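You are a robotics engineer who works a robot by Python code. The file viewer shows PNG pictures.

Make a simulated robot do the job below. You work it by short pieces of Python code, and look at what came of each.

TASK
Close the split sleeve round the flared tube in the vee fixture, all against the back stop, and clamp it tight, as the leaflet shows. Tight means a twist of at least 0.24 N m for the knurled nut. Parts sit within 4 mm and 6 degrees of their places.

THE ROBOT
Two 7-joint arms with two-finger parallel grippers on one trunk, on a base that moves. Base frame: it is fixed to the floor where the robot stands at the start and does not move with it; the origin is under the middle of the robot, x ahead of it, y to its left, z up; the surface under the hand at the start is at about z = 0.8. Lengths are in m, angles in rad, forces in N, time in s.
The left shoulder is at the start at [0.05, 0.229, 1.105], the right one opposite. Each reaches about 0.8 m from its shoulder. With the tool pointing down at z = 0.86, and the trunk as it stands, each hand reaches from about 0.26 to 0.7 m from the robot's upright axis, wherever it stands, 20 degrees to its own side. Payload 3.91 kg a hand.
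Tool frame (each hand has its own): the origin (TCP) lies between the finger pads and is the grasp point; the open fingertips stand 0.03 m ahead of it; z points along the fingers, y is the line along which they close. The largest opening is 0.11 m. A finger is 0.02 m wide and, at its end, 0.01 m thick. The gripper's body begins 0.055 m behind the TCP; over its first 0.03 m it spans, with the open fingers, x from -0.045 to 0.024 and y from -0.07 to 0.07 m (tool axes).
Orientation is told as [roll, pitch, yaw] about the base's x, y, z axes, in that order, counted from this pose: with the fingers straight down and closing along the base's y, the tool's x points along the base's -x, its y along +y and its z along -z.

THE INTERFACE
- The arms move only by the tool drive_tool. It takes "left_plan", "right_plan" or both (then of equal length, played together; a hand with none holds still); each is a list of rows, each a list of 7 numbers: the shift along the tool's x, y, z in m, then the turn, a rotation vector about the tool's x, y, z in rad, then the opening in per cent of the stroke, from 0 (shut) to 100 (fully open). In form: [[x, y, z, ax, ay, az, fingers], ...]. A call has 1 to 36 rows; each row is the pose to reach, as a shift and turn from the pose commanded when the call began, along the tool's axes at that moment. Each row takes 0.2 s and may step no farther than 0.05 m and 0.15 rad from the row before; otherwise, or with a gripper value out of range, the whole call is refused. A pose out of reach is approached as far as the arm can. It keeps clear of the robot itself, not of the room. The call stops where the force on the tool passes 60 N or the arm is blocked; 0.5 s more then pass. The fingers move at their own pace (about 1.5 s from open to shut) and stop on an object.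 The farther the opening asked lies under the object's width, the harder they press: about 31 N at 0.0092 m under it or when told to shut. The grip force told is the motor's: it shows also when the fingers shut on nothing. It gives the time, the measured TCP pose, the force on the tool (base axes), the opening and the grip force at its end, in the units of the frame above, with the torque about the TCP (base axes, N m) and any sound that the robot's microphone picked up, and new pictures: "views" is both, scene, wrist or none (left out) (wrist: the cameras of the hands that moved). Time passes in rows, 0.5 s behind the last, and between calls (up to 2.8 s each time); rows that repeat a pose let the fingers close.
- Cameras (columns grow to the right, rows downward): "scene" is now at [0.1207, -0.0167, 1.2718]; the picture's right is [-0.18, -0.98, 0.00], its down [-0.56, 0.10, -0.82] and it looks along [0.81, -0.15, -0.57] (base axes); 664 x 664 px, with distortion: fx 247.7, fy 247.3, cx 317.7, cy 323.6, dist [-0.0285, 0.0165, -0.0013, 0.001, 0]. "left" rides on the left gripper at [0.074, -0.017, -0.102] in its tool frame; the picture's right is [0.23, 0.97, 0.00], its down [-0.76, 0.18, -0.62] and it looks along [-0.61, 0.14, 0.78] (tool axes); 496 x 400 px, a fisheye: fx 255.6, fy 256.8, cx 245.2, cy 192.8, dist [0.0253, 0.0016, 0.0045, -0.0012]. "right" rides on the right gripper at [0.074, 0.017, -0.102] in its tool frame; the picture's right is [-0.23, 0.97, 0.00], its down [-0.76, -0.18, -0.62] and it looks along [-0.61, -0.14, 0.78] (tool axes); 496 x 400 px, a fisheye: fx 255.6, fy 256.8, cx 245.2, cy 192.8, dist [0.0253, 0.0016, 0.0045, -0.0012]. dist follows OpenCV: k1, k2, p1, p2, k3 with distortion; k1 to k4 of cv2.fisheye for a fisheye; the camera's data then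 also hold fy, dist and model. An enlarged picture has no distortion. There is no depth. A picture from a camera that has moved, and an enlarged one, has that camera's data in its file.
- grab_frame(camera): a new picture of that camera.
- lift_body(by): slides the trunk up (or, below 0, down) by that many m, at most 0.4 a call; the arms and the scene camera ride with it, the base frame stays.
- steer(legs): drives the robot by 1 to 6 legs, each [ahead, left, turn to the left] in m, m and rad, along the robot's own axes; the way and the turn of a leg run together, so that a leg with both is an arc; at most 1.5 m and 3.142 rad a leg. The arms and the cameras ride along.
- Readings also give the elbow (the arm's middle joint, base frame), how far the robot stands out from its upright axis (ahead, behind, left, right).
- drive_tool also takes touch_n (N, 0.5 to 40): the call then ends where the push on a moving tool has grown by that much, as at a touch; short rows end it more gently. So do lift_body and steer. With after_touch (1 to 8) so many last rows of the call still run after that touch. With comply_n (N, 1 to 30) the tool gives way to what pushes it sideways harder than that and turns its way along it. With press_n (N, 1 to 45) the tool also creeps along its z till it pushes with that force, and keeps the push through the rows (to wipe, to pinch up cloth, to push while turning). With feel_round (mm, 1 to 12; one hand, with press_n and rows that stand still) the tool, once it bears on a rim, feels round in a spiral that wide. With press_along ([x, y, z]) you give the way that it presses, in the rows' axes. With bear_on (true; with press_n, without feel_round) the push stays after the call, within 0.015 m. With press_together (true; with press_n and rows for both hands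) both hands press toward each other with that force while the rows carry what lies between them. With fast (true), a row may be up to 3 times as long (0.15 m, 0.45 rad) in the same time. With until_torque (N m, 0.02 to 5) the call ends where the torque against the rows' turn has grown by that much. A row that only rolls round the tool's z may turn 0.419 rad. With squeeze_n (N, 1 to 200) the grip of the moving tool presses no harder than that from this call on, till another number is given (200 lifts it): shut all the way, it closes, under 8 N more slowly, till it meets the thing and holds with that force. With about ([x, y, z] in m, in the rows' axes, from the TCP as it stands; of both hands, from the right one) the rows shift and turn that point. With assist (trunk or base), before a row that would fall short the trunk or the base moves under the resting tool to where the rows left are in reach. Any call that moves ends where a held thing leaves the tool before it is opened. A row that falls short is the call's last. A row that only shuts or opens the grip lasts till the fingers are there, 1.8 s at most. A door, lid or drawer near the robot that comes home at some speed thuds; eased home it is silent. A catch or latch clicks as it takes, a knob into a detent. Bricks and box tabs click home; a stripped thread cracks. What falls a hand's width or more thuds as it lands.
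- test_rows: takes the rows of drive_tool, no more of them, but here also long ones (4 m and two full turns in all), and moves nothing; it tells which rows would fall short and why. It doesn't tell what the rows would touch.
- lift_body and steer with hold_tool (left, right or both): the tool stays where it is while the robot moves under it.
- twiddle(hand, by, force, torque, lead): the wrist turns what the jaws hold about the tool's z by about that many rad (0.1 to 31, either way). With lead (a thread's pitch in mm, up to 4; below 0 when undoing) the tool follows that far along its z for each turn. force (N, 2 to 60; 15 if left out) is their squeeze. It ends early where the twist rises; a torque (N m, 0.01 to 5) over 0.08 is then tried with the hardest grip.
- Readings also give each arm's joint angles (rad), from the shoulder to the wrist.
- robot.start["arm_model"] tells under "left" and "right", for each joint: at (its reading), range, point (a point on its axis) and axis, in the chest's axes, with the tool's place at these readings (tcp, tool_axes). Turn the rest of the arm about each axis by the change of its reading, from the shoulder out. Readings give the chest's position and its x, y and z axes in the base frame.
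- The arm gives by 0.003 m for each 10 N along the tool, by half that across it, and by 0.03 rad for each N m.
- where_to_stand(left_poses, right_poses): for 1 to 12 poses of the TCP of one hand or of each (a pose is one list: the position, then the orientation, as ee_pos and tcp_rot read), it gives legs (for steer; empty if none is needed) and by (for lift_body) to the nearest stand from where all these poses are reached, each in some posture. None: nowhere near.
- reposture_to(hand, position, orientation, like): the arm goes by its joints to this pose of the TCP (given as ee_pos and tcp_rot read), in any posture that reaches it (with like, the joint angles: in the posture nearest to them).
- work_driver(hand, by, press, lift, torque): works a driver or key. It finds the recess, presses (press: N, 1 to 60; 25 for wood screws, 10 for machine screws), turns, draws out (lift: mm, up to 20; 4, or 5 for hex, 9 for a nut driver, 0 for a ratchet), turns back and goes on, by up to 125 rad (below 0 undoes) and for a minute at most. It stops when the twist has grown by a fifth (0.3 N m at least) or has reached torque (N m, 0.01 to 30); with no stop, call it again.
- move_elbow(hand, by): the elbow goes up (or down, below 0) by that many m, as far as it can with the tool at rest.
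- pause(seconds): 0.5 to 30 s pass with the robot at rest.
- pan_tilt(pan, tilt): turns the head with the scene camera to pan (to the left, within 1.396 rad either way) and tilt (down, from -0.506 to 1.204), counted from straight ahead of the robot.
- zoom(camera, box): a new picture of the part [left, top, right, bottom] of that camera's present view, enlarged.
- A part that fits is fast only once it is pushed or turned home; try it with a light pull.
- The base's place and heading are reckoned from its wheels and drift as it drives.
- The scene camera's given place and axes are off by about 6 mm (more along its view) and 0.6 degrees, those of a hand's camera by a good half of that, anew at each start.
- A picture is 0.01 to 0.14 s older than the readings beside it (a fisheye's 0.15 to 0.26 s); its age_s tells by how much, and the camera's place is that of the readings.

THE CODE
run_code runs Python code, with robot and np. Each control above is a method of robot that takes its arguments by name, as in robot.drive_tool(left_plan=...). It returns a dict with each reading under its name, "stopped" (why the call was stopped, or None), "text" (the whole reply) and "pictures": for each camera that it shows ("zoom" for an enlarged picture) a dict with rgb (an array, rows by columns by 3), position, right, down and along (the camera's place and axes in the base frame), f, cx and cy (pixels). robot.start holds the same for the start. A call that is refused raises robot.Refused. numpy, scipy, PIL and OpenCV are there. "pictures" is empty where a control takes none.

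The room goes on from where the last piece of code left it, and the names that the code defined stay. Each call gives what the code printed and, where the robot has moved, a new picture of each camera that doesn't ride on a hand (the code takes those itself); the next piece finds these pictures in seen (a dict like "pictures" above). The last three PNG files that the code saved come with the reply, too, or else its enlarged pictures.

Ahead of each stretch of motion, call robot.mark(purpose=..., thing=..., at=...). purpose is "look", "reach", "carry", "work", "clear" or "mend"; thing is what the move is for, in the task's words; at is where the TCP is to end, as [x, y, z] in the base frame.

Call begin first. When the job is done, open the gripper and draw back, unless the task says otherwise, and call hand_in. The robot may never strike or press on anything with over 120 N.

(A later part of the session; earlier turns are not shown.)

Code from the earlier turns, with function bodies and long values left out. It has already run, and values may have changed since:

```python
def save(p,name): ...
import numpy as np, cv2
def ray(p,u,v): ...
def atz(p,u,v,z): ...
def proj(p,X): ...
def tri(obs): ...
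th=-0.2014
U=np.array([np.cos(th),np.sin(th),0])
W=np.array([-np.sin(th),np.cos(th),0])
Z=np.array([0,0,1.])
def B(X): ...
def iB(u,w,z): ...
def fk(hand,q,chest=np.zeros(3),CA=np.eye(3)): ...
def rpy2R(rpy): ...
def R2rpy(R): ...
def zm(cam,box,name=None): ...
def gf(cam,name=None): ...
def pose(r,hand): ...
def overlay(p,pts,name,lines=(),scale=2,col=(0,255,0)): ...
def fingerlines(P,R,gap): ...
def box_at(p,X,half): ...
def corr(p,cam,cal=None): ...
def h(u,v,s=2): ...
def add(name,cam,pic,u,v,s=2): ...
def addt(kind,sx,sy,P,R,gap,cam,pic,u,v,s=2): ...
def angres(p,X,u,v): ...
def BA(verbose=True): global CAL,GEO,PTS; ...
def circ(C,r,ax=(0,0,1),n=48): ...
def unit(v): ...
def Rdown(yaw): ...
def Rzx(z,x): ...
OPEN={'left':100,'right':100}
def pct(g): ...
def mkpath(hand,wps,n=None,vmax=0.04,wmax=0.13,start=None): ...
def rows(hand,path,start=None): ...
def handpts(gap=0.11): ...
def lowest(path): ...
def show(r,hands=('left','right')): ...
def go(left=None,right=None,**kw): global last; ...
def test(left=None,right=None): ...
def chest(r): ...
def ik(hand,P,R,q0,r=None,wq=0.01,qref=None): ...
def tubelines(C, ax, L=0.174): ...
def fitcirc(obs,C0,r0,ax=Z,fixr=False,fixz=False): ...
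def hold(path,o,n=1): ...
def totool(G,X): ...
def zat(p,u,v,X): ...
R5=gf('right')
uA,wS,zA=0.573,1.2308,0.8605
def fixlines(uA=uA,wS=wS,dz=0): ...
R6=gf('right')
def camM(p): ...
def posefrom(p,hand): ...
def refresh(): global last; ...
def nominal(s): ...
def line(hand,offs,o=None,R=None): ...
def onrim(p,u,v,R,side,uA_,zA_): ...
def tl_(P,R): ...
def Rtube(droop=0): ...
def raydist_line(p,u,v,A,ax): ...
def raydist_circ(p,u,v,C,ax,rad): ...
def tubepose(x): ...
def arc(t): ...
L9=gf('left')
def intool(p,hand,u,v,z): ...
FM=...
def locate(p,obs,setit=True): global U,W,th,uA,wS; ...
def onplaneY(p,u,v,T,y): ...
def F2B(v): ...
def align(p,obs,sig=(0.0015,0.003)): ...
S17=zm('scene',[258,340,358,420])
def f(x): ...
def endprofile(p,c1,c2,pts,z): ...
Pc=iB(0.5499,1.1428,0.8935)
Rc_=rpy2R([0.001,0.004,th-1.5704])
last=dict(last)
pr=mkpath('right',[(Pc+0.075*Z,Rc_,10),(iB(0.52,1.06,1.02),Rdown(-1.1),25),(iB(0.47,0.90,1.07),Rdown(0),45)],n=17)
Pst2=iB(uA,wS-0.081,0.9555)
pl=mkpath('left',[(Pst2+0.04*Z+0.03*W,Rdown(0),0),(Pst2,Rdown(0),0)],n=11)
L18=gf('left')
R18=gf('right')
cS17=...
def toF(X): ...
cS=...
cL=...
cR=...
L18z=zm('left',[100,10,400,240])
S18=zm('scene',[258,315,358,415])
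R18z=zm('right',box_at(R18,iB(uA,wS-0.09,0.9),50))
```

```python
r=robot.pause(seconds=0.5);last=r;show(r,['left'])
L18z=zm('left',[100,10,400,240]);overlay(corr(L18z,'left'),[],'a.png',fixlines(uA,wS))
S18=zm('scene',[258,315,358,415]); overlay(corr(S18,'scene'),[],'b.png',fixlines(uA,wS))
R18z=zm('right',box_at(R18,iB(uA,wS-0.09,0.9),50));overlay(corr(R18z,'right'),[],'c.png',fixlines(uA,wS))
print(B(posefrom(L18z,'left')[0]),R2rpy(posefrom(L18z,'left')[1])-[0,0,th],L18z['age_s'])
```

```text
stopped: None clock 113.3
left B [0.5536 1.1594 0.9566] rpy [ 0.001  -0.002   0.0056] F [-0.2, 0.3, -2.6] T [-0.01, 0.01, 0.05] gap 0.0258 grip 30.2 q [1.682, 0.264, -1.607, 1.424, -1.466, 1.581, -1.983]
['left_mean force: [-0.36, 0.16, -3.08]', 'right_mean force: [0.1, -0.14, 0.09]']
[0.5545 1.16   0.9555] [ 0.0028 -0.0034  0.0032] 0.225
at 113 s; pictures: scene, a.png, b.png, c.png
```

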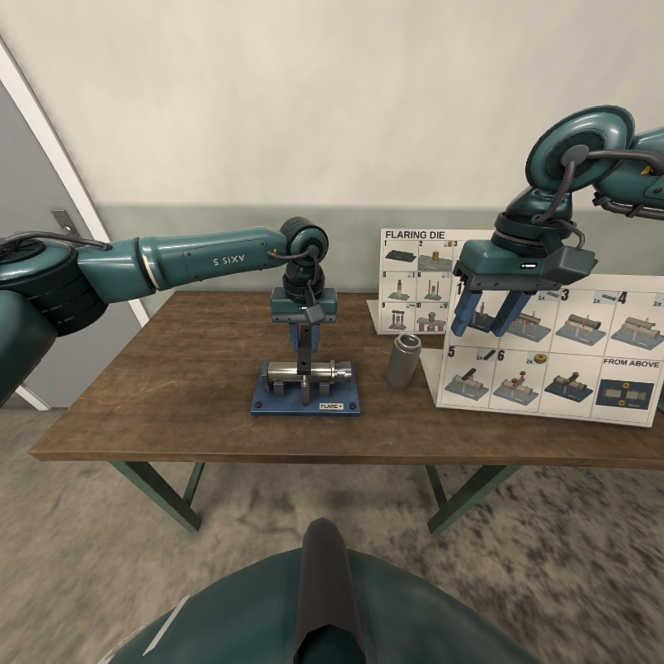

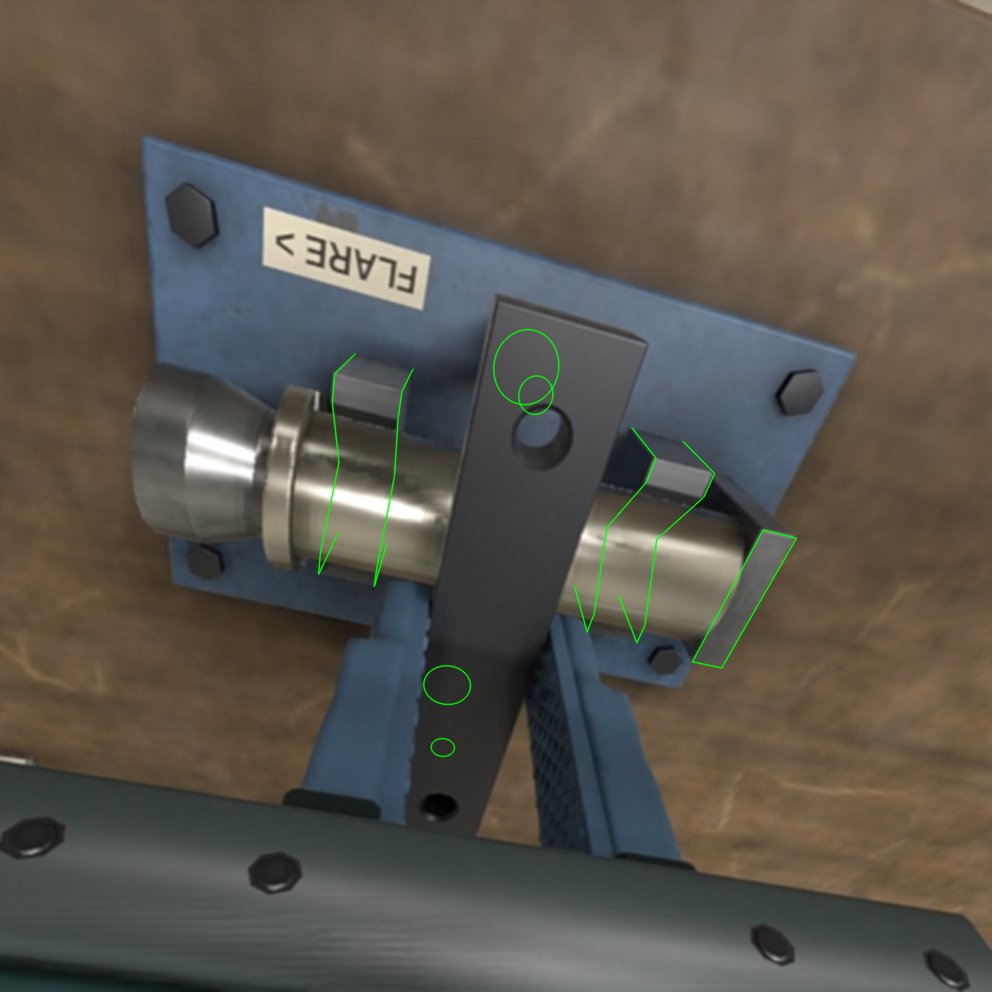

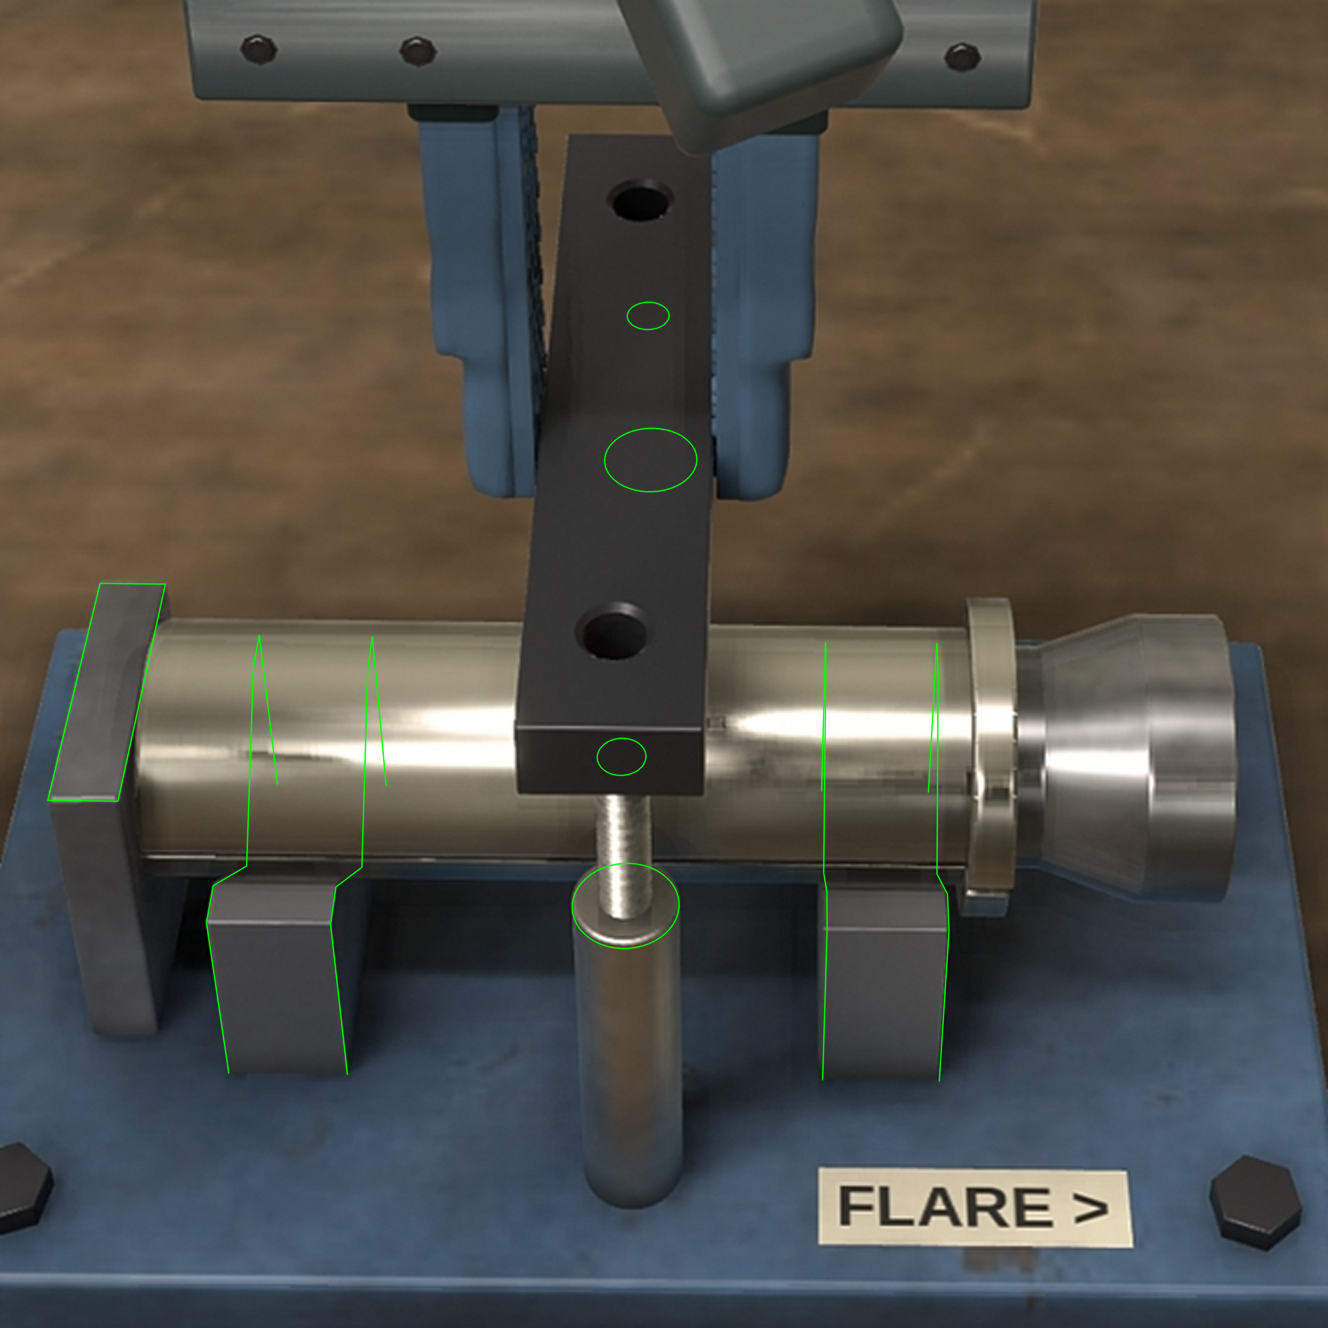

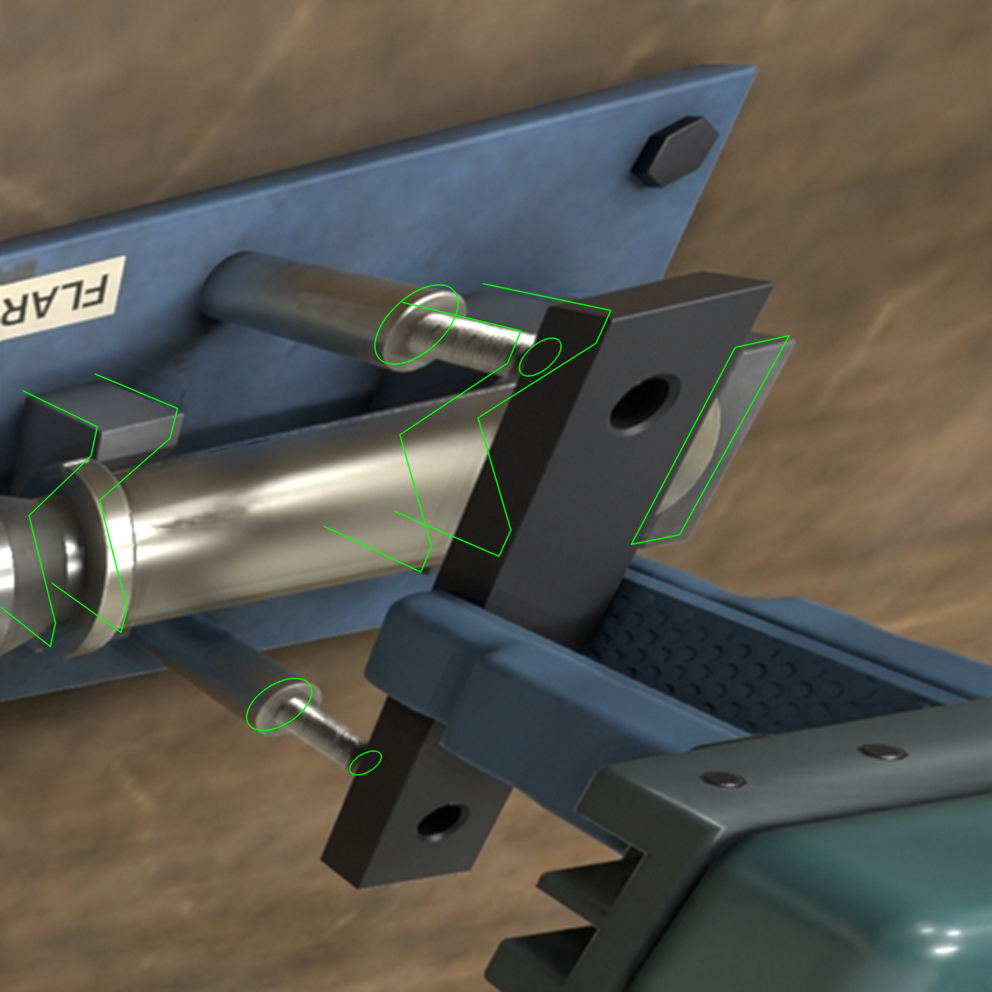

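```python
cS=align(corr(S18,'scene'),[(FM['stopN'],120,798),(FM['stopF'],165,581),(FM['v1b'],348,1073),(FM['v2b'],940,1079),(FM['backR'],1260,645),(FM['labNL'],818,1244),(FM['labNR'],1134,1248),(FM['shN'],626,903)])
cL=align(corr(L18z,'left'),[(FM['labNR'],262,207),(FM['labNL'],431,256),(FM['labFR'],263,266),(FM['labFL'],423,310),(FM['v2NR'],334,375),(FM['v2NL'],401,391),(FM['v1NR'],655,458),(FM['v1NL'],714,474),(FM['stopN'],764,530),(FM['stopNo'],796,538),(FM['stopF'],693,662),(FM['backR'],173,583)])
cR=align(corr(R18z,'right'),[(FM['labNL'],126,255),(FM['labFL'],113,314),(FM['v2NL'],184,413),(FM['v2NR'],102,431),(FM['shN'],423,329),(FM['shF'],286,708),(FM['stopNo'],796,339)])
for n,l,k in(('near',[(cS,612,631),(cL,542,436),(cR,645,404)],'studN'),('far',[(cS,640,199),(cL,438,807),(cR,442,822)],'studF')):
    for sub in([0,1,2],[0,2],[0,1],[1,2]):
        X,e=tri([(l[i][0],)+h(*l[i][1:]) for i in sub]);print(n,sub,(np.array(toF(X))-FM[k])*1000,np.array(e)*1000)
```

```text
align [-0.675   0.4111  0.1452] [-0.0011 -0.0003  0.0002] rms mm 0.1597662390592379
align [ 0.0016 -0.1639 -0.4583] [ 0.0017  0.0003 -0.0015] rms mm 0.31035415365277347
align [-0.591  -0.9811 -0.4968] [ 0.0021  0.0044 -0.0033] rms mm 0.36813779755270315
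near [0, 1, 2] [ 2.7094  0.6494 22.5536] [0.4996 0.5764 0.3715]
near [0, 2] [ 3.337   1.1959 22.0081] [0.0281 0.0281]
near [0, 1] [ 2.3046  0.6451 22.911 ] [0.4853 0.4853]
near [1, 2] [ 2.4768  0.0305 23.2054] [0.3096 0.3096]
far [0, 1, 2] [ 2.5213  0.7063 22.5584] [0.5775 0.6894 0.1729]
far [0, 2] [ 3.1004  1.2435 22.283 ] [0.0848 0.0848]
far [0, 1] [ 2.7263  0.7156 22.2628] [0.6297 0.6297]
far [1, 2] [ 1.8814  0.0866 23.0658] [0.3114 0.3114]
at 113 s; pictures: none, as the robot has not moved
```

```python
dz=[0.002,0.0045,0.007,0.0085,0.010,0.0115,0.013,0.016,0.020,0.025,0.030,0.0345,0.038,0.040]+list(0.040+0.0008*np.arange(1,8))
offs=[-d*Z+min(1,d/0.0045)*(-0.0026*U-0.0007*W) for d in dz]
r=go(left=line('left',offs),touch_n=7)
S19=zm('scene',[258,330,358,420]); overlay(S19,[],'b.png')
```

```text
stopped: stopped in row 20 (left hand): the force on the tool changed by as much as was asked; the commanded pose now lies on the row's line, as far along as the tool got clock 117.7
left B [0.5495 1.1583 0.9158] rpy [ 0.001  -0.002   0.0056] F [-0.8, -0.3, -2.4] T [-0.06, -0.02, 0.02] gap 0.0258 grip 31.4 q [1.618, 0.267, -1.646, 1.447, -1.52, 1.517, -1.965]
["left joints allow a turn about the tool's z of: [0.873, -4.887]", "stopped in row 20 (left hand): the force on the tool changed by as much as was asked; the commanded pose now lies on the row's line, as far along as the tool got"]
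at 118 s; pictures: scene, b.png
```

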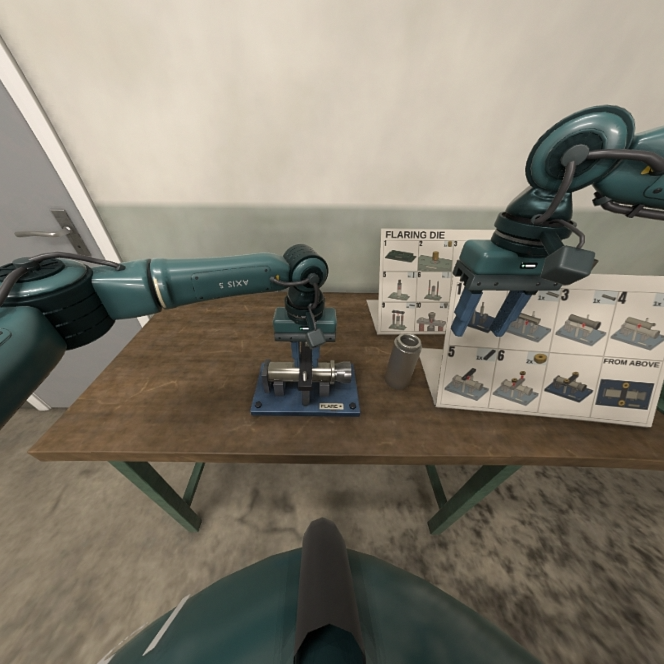

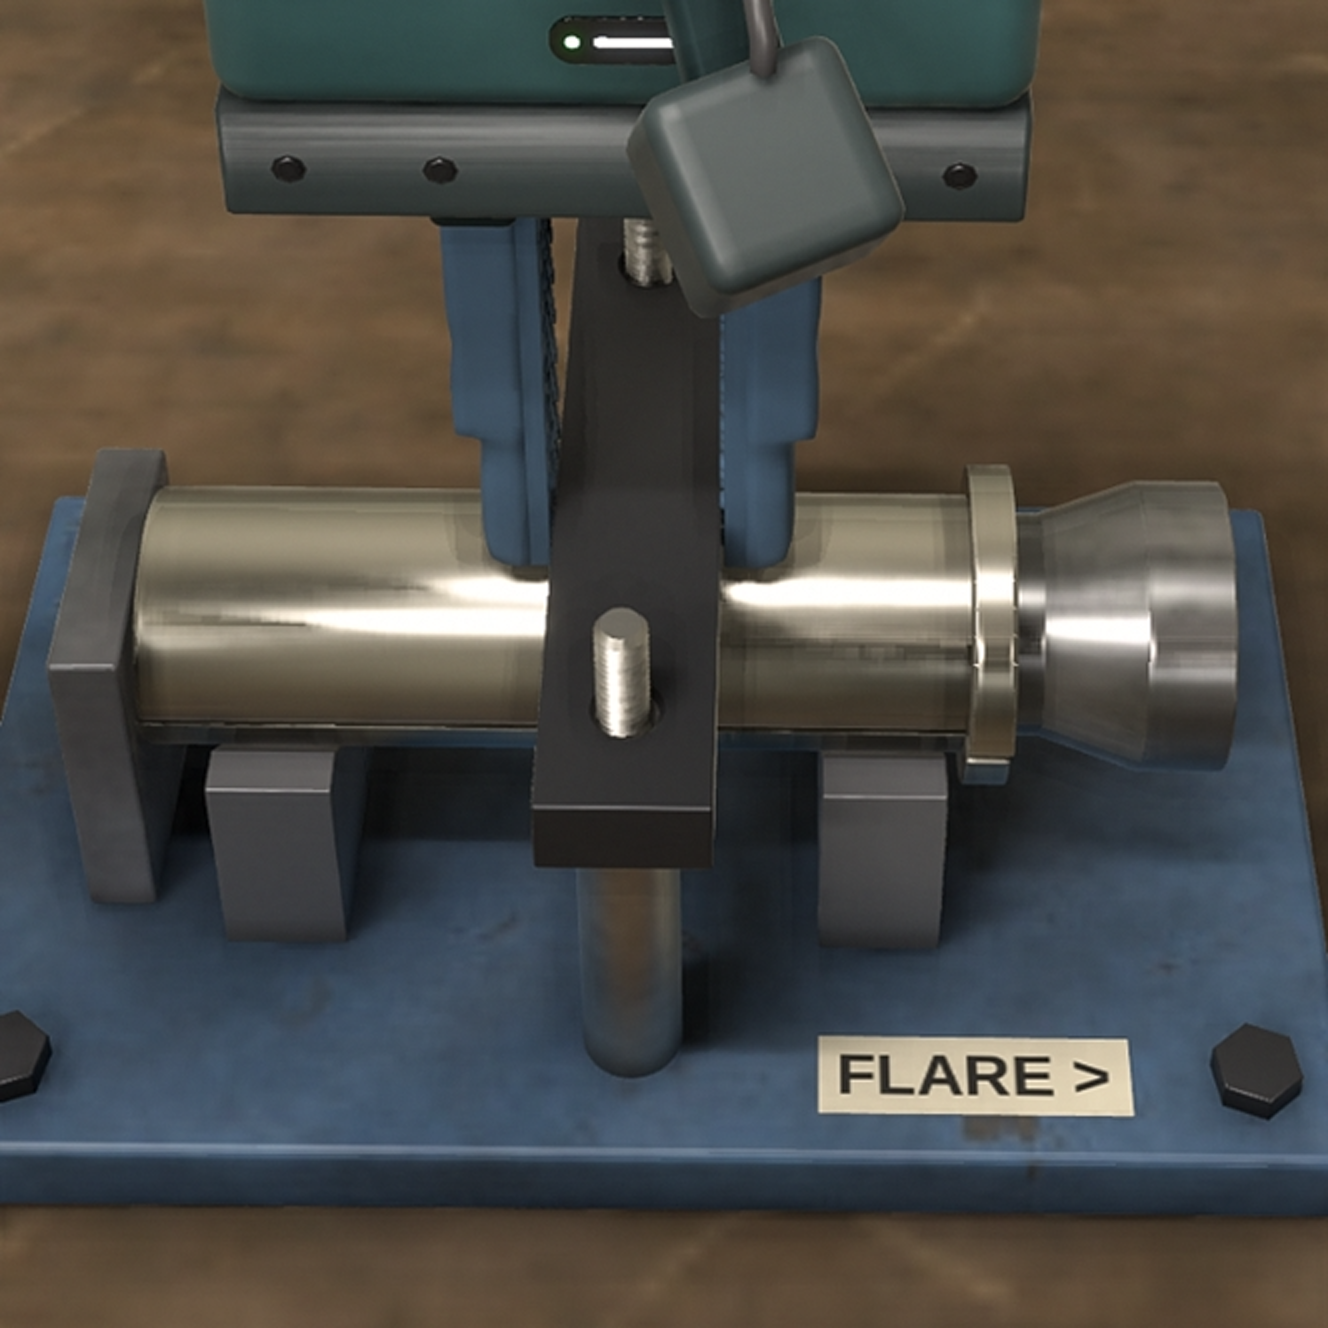

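```python
P0,R0_=pose(last,'left')
robot.mark(purpose='clear',thing='clamp strap',at=iB(0.48,1.28,1.07).tolist())
OPEN['left']=36
pl=[(P0,R0_,36)]+mkpath('left',[(P0+0.06*Z,R0_,38),(iB(0.48,1.28,1.07),Rdown(0),46)],n=10)
r=go(left=hold(pl,46))
S20=zm('scene',[258,330,358,420]); overlay(S20,[],'b.png')
# base extents from the earlier hand-camera picture (robot then at 0.2953,1.0955, heading -0.188)
def inrobot(X,x=0.2953,y=1.0955,a=-0.188): d=X-[x,y,0];return np.array([d[0]*np.cos(a)+d[1]*np.sin(a),-d[0]*np.sin(a)+d[1]*np.cos(a),X[2]])
c=corr(R6,'right')
for z in (0.03,0.1): print(z,inrobot(atz(c,*h(256,355),z)),inrobot(atz(c,*h(158,150),z)))
c=corr(R5,'right');print(inrobot(atz(c,170,70,0.05)))
save(R5,'a.png');overlay(L9,[],'c.png')
```

```text
stopped: None clock 120.5
left B [0.4823 1.2812 1.07  ] rpy [ 0.      0.003  -0.0044] F [0.6, 0.8, -0.8] T [-0.01, 0.0, 0.01] gap 0.0505 grip 0.1 q [1.869, 0.674, -1.457, 1.805, -1.265, 1.803, -1.97]
["left joints allow a turn about the tool's z of: [1.047, -5.411]"]
0.03 [-0.2289 -0.4333  0.03  ] [-0.2052  0.1232  0.03  ]
0.1 [-0.1759 -0.3948  0.1   ] [-0.1539  0.1225  0.1   ]
[ 0.0736 -0.2454  0.05  ]
at 120 s; pictures: scene, b.png, a.png, c.png
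```

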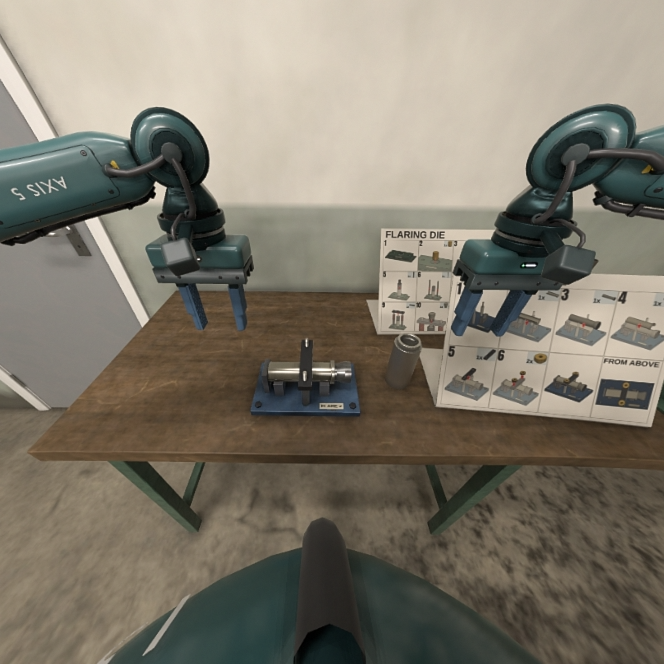

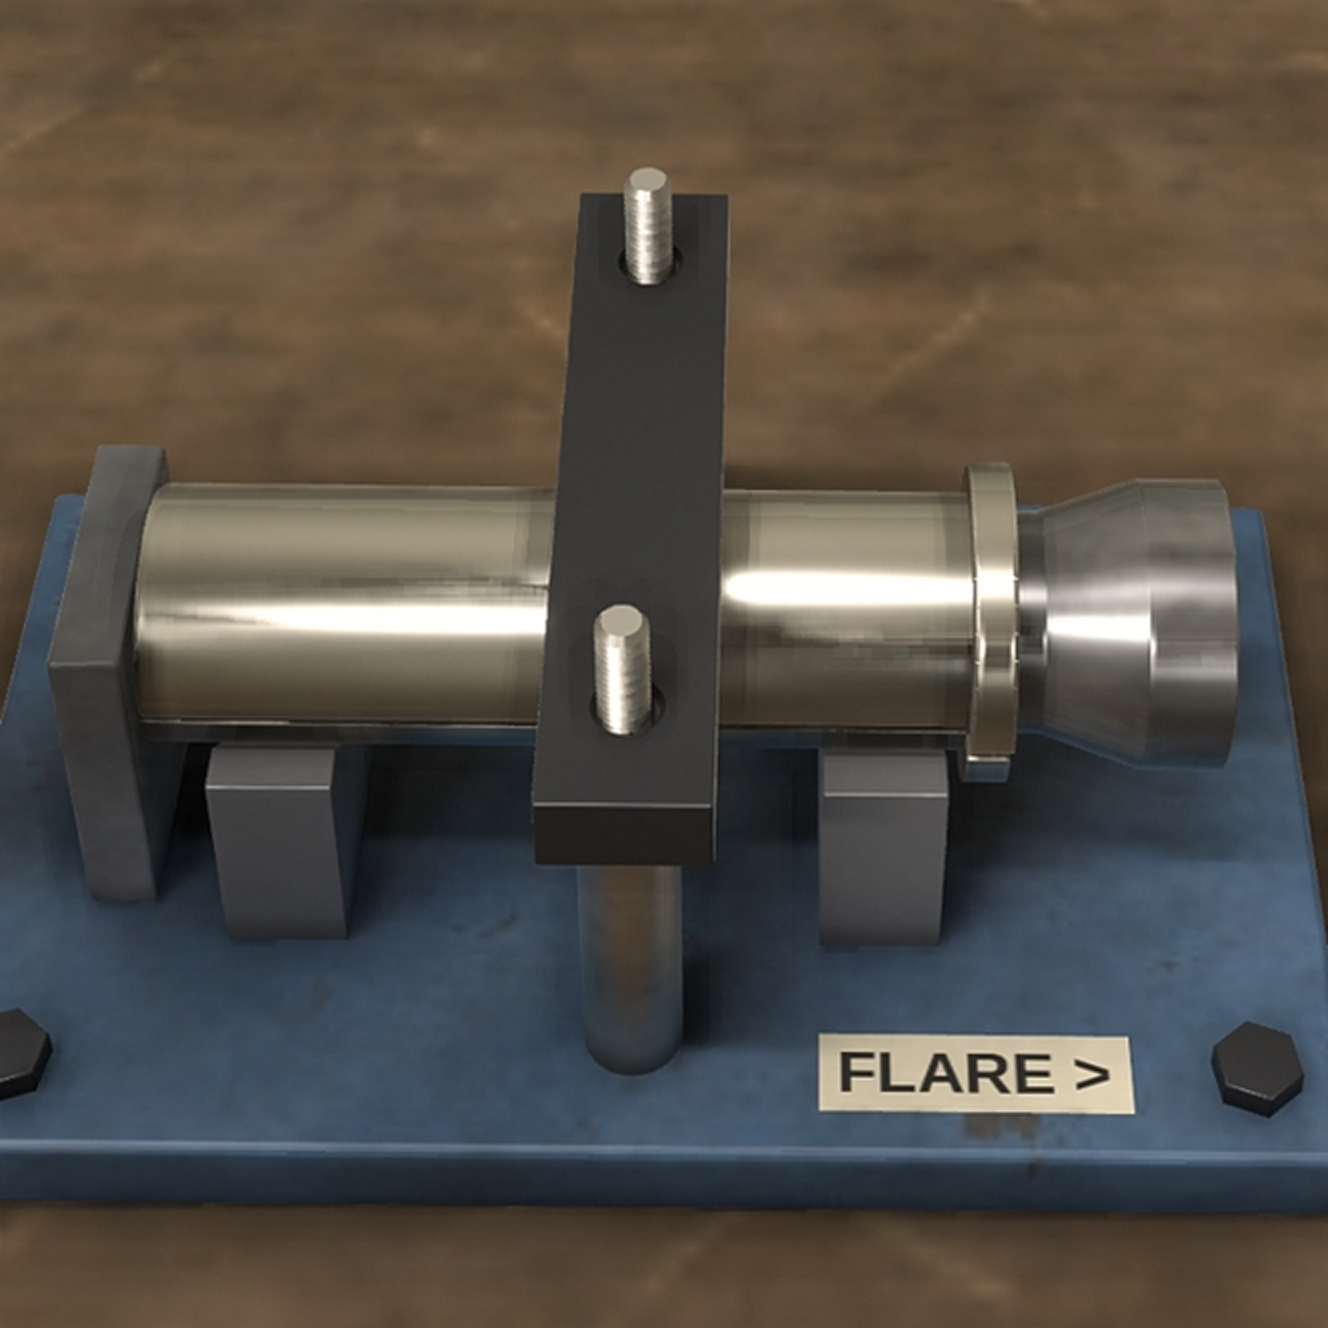

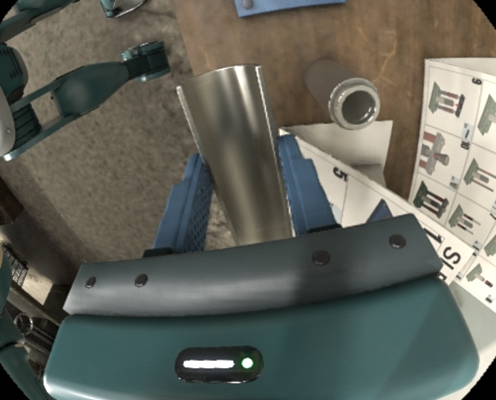

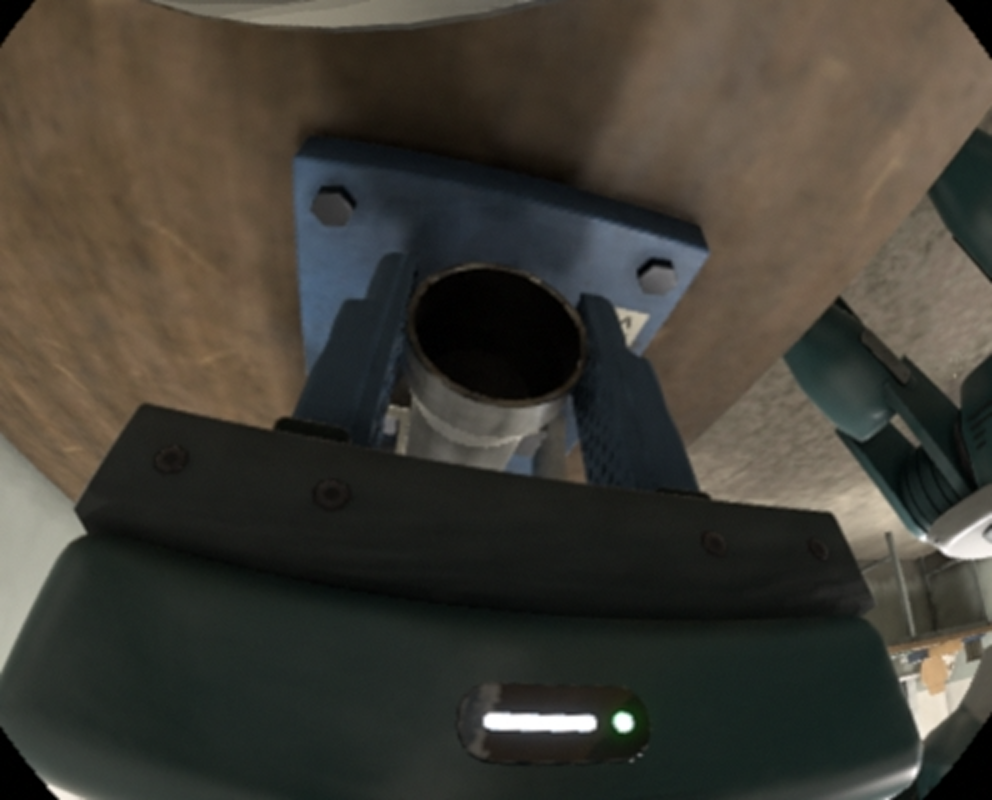

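```python
print(r['robot x, y, heading'],r['chest axes'],B(r['chest position']))
robot.mark(purpose='reach',thing='knurled nuts',at=iB(0.735,0.27,0.835).tolist())
r=robot.steer(legs=[[0.0,-0.75,0.0],[0.06,-0.125,0.0]]); last=r; show(r); print(r['robot x, y, heading'],B(r['chest position']))
S21=gf('scene')
S21a=zm('scene',[270,300,390,400]);overlay(S21a,[],'a.png')
```

```text
[0.316, 1.0915, -0.231] [[0.9748, -0.2229, 0.0001], [0.2229, 0.9748, -0.0003], [0.0, 0.0003, 1.0]] [0.0628 1.1333 1.1075]
stopped: None clock 129.1
left B [0.5475 0.3923 1.0687] rpy [ 0.003   0.005  -0.0184] F [-0.5, 0.7, -0.4] T [-0.01, 0.03, -0.02] gap 0.0505 grip 0.0 q [1.869, 0.67, -1.457, 1.803, -1.264, 1.805, -1.969]
right B [0.5341 0.0108 1.0721] rpy [-0.005  -0.003  -0.0084] F [-0.7, -0.2, 0.7] T [-0.03, -0.03, 0.0] gap 0.0491 grip 0.1 q [2.133, 0.929, -1.768, 1.887, -1.182, 1.714, -2.189]
[]
[0.1784, 0.214, -0.232] [0.126  0.2497 1.1076]
at 129 s; pictures: scene, a.png
```

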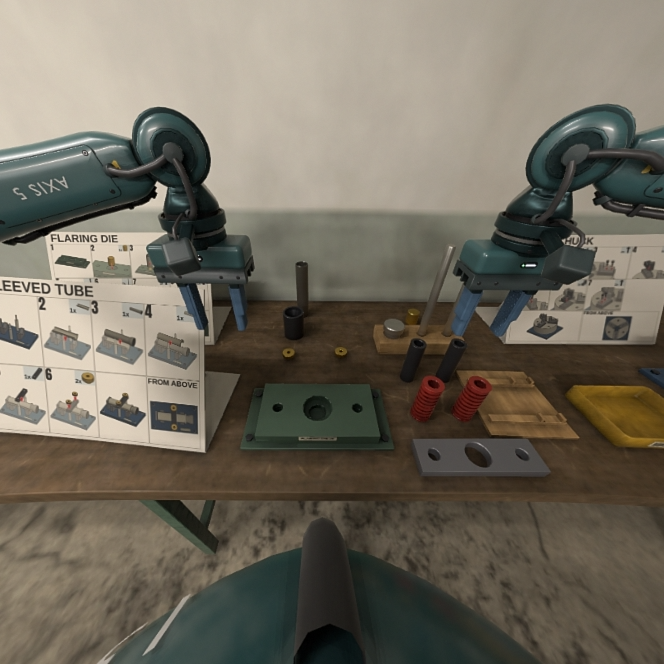

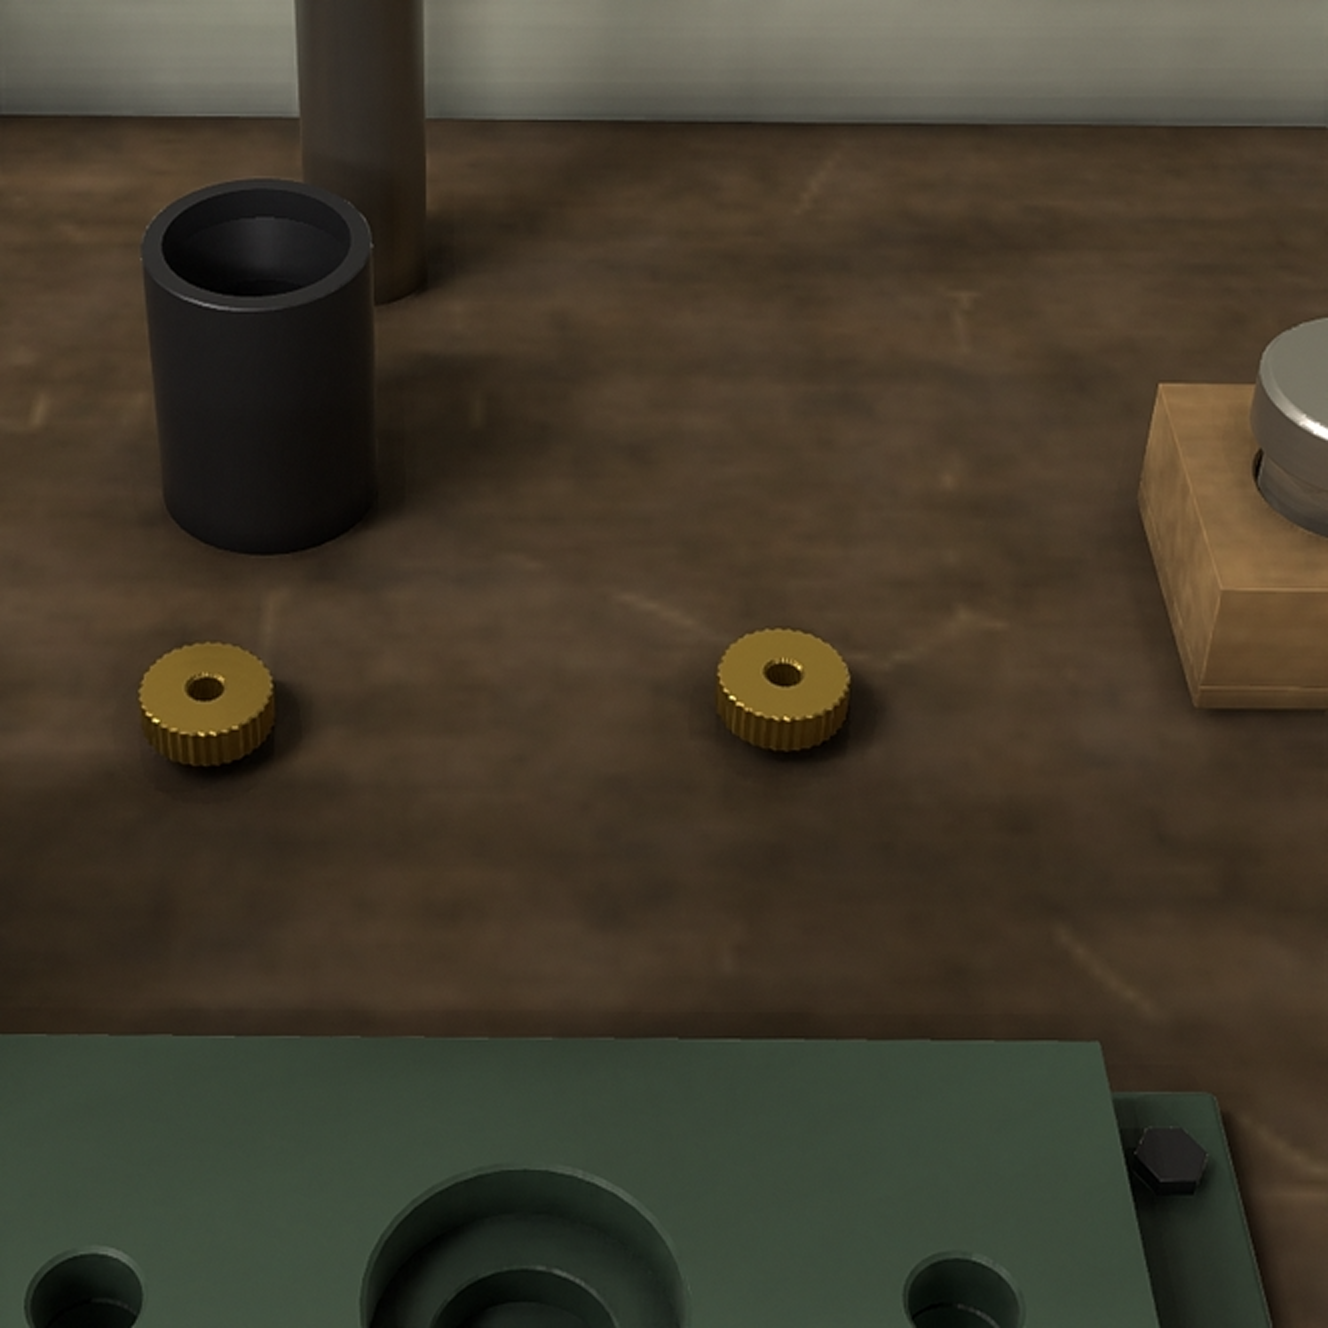

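```python
L21=gf('left');R21=gf('right');a=corr(S21a,'scene')
nR=atz(a,*h(783,673),0.8185);nL=atz(a,*h(205,687),0.8185);print(B(nR),B(nL))
print('dia',np.linalg.norm(atz(a,*h(716,680),0.8185)-atz(a,*h(851,680),0.8185)))
fr=atz(a,*h(783,720),0.8185);print('knurl bottom',zat(a,*h(784,752),fr)[2])
bs=atz(a,*h(270,554),0.8005);print('black bush front',B(bs),'top',B(zat(a,*h(258,312),bs)))
Sn=corr(S21,'scene');print('leaflet BR',B(atz(Sn,206,452,0.8005)),'top',B(atz(Sn,203,287,1.0627)))
lc=atz(Sn,203,287,1.0627)
for hd,n in(('left',nL),('right',nR)):
    q,e=ik(hd,n*[1,1,0]+0.8365*Z,Rdown(0),np.array([1.5,0.15,-1.65,0.7,-1.55,1.42,-2.3]));c,A=chest(last);p,T,J=fk(hd,q,c,A);print(hd,q,e,B(J[3]),B(J[5]))
    seg=[J[3]+(J[5]-J[3])*t for t in np.linspace(0,1,30)];print(min(np.linalg.norm(x-lc) for x in seg))
```

```text
[0.7262 0.1822 0.8185] [0.7206 0.3201 0.8185]
dia 0.032347231879619964
knurl bottom 0.8080806350581
black bush front [0.7893 0.3101 0.8005] top [0.7894 0.3096 0.8787]
leaflet BR [0.4697 0.4538 0.8005] top [0.626  0.4444 1.0627]
left [ 1.4682  0.1474 -1.6772  0.8597 -1.5686  1.4123 -2.4161] 1.4314377984283955e-05 [0.4857 0.5016 1.0738] [0.7206 0.32   1.0265]
0.0423079340405903
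right [ 1.4639  0.0835 -1.6735  0.7635 -1.5645  1.4169 -2.4643] 1.1676685509242313e-05 [0.4827 0.0119 1.0723] [0.7262 0.1821 1.0265]
0.2831220657473181
at 129 s; pictures: none, as the robot has not moved
```

```python
PnR=nR*[1,1,0]+0.838*Z;PnL=nL*[1,1,0]+0.838*Z
robot.mark(purpose='reach',thing='knurled nut',at=PnR.tolist())
pr=mkpath('right',[(PnR+0.11*Z-0.03*U-0.025*W,Rdown(0),46),(PnR+0.028*Z,Rdown(0),44)],n=12)
test(right=pr+[(PnR,Rdown(0),44)]);print(lowest(pr))
r=go(right=hold(pr,44,2))
R22=zm('right',[170,90,320,240]);overlay(corr(R22,'right'),[nR],'a.png',[circ(nR,0.016)])
S22=zm('scene',[310,315,375,380]);overlay(corr(S22,'scene'),[nR],'b.png')
```

```text
every row is in reach
[[0.533, 0.055, 1.04], [0.553, 0.073, 1.033], [0.58, 0.098, 1.021], [0.605, 0.12, 1.006], [0.627, 0.141, 0.989], [0.647, 0.159, 0.969], [0.665, 0.175, 0.948], [0.681, 0.189, 0.926], [0.715, 0.14, 0.901], [0.727, 0.15, 0.87], [0.734, 0.156, 0.846], [0.736, 0.158, 0.836]]
stopped: None clock 132.0
right B [0.7267 0.1814 0.8669] rpy [-0.003   0.005  -0.0024] F [-0.5, -0.6, 0.1] T [0.01, 0.03, -0.01] gap 0.0491 grip 0.1 q [1.588, 0.086, -1.847, 0.796, -1.365, 1.393, -2.457]
['left_mean force: [-0.04, -0.33, 0.18]', 'right_mean force: [0.1, -0.11, -0.17]', "right joints allow a turn about the tool's z of: [5.585, -0.524]"]
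at 132 s; pictures: scene, a.png, b.png
```

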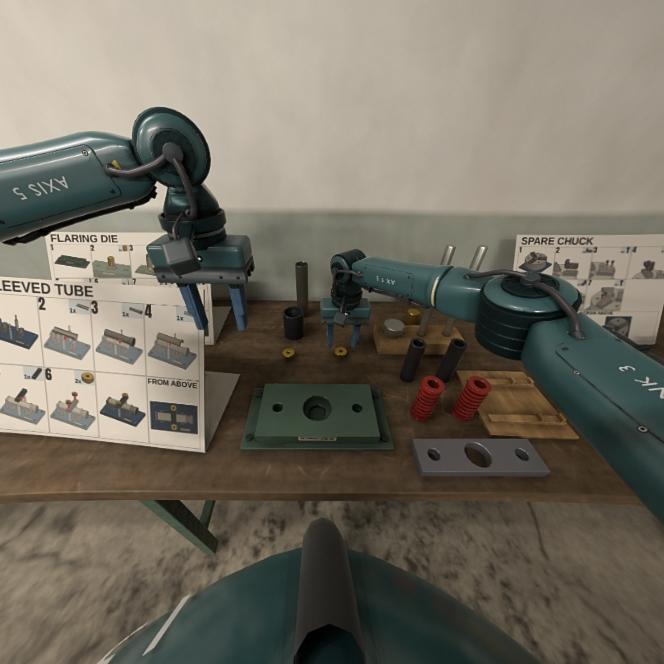

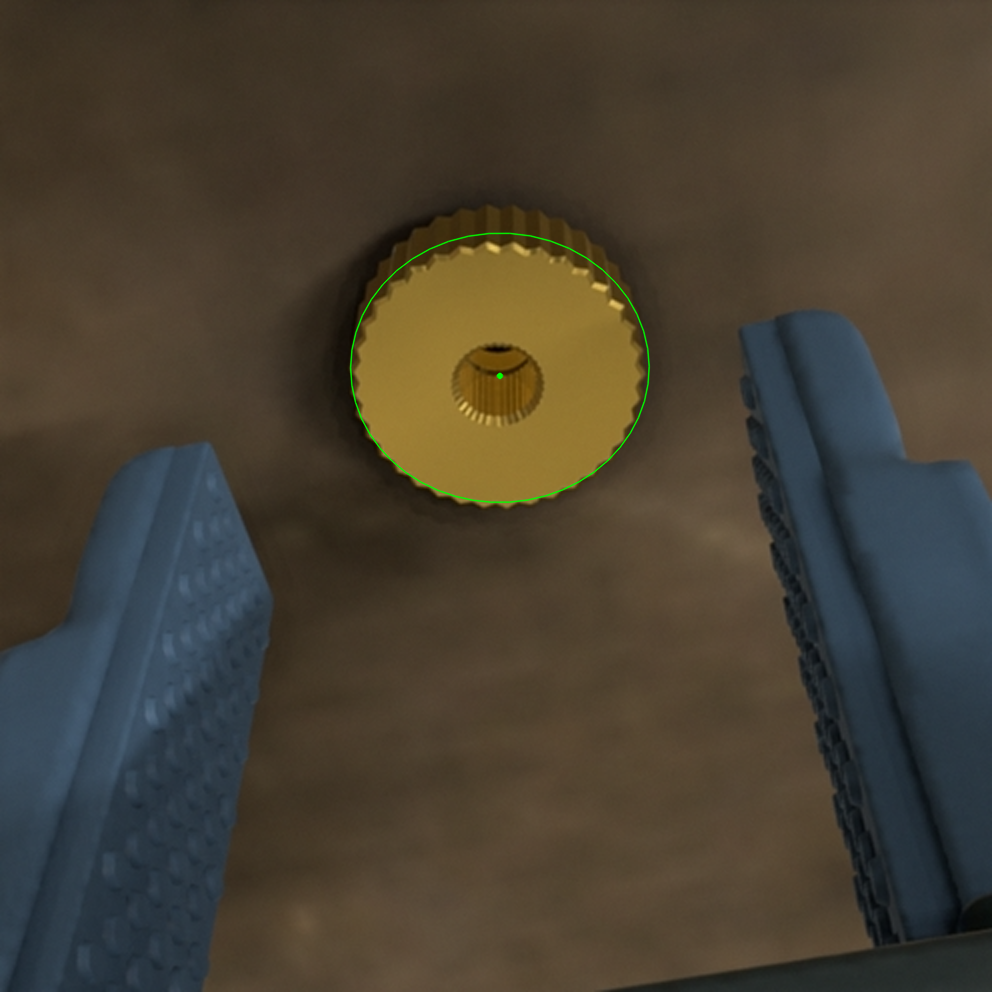

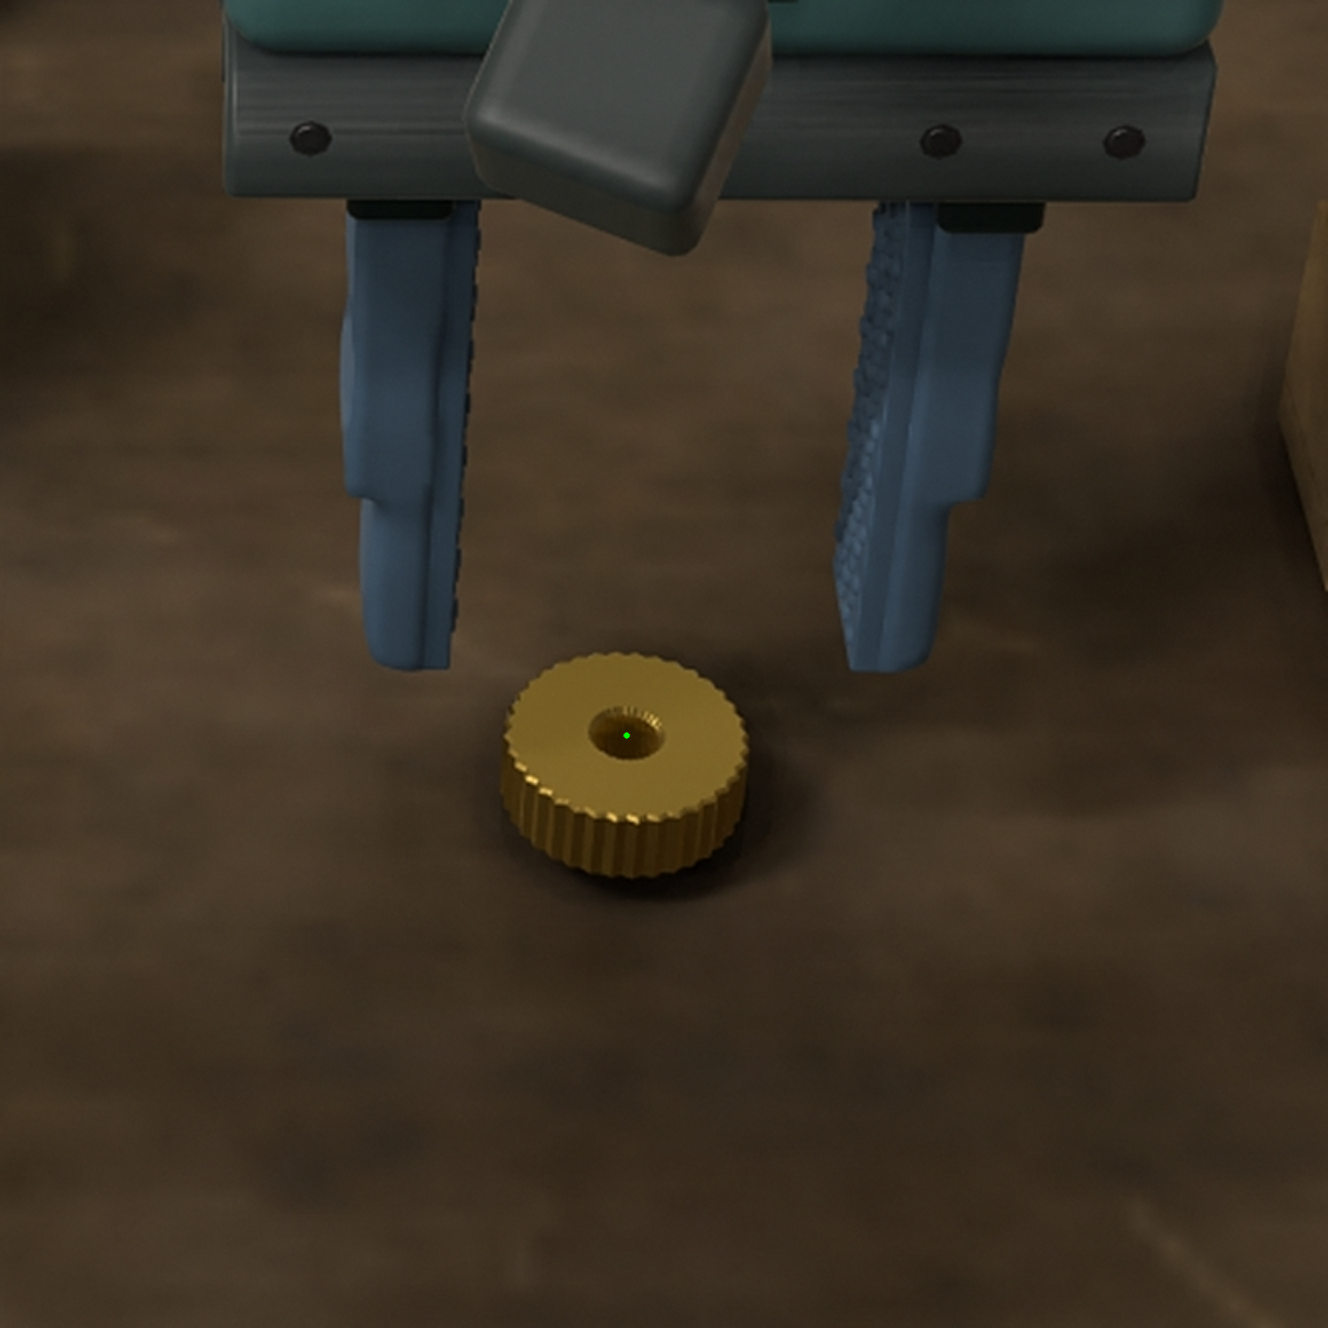

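```python
def toolray(p,T,u,v,tips,gap):
    """ray in the finger frame, shifted so that seen fingertip corners fit"""
    def tr(u,v): o,d=ray(p,*h(u,v));return totool(T,o),T[1].T@d
    sh=[]
    for sx,sy,a,b in tips:
        o,d=tr(a,b);X=np.array([sx*0.01,sy*(gap/2+0.0008),0.03]);e=X-o;sh.append(e-d*(e@d))
    o,d=tr(u,v);print('tip shift',np.mean(sh,0)*1000,'spread',np.std(sh,0)*1000);return o+np.mean(sh,0),d
def tri2(rs):
    A=sum(np.eye(3)-np.outer(d,d) for o,d in rs);b=sum((np.eye(3)-np.outer(d,d))@o for o,d in rs);return np.linalg.solve(A,b)
T=posefrom(R22,'right');print(B(T[0]))
r1=toolray(corr(R22,'right'),T,498,385,[(1,-1,208,441),(-1,-1,274,600),(1,1,739,326)],0.0491)
r2=toolray(corr(S22,'scene'),T,626,733,[(1,1,448,669),(1,-1,850,671),(-1,-1,833,572)],0.0491)
nt=tri2([r1,r2]);print(nt*1000)
o,d=r1;print('dia',[np.linalg.norm(intool(R22,'right',352,378,z)-intool(R22,'right',646,378,z)) for z in(nt[2],)])
```

```text
[0.7261 0.1803 0.8672]
tip shift [ 0.5018 -0.832   0.1815] spread [0.1308 0.39   0.1097]
tip shift [ 0.9523 -1.0652  0.8557] spread [0.2579 0.0788 0.2871]
[-2.645   0.3778 52.4314]
dia [np.float64(0.03237914431804861)]
at 132 s; pictures: none, as the robot has not moved
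```

```python
P,R=pose(last,'right')
pr=mkpath('right',[(P+R@np.array([-0.0016,0.0004,0])-0.0302*Z,R,39)],n=4)
r=go(right=hold(hold(pr,39),0))
R23=zm('right',[190,110,300,220]);overlay(R23,[],'a.png')
S23=zm('scene',[310,315,375,380]);overlay(corr(S23,'scene'),[nR],'b.png')
```

```text
stopped: None clock 133.9
right B [0.7287 0.1821 0.8363] rpy [-0.003   0.005  -0.0024] F [-0.4, -0.4, 0.1] T [0.04, 0.0, 0.0] gap 0.0308 grip 30.7 q [1.529, 0.054, -1.857, 0.73, -1.382, 1.353, -2.489]
['left_mean force: [-0.09, -0.1, -0.08]', 'right_mean force: [-0.01, -0.07, 0.0]', "right joints allow a turn about the tool's z of: [5.585, -0.524]"]
at 134 s; pictures: scene, a.png, b.png
```

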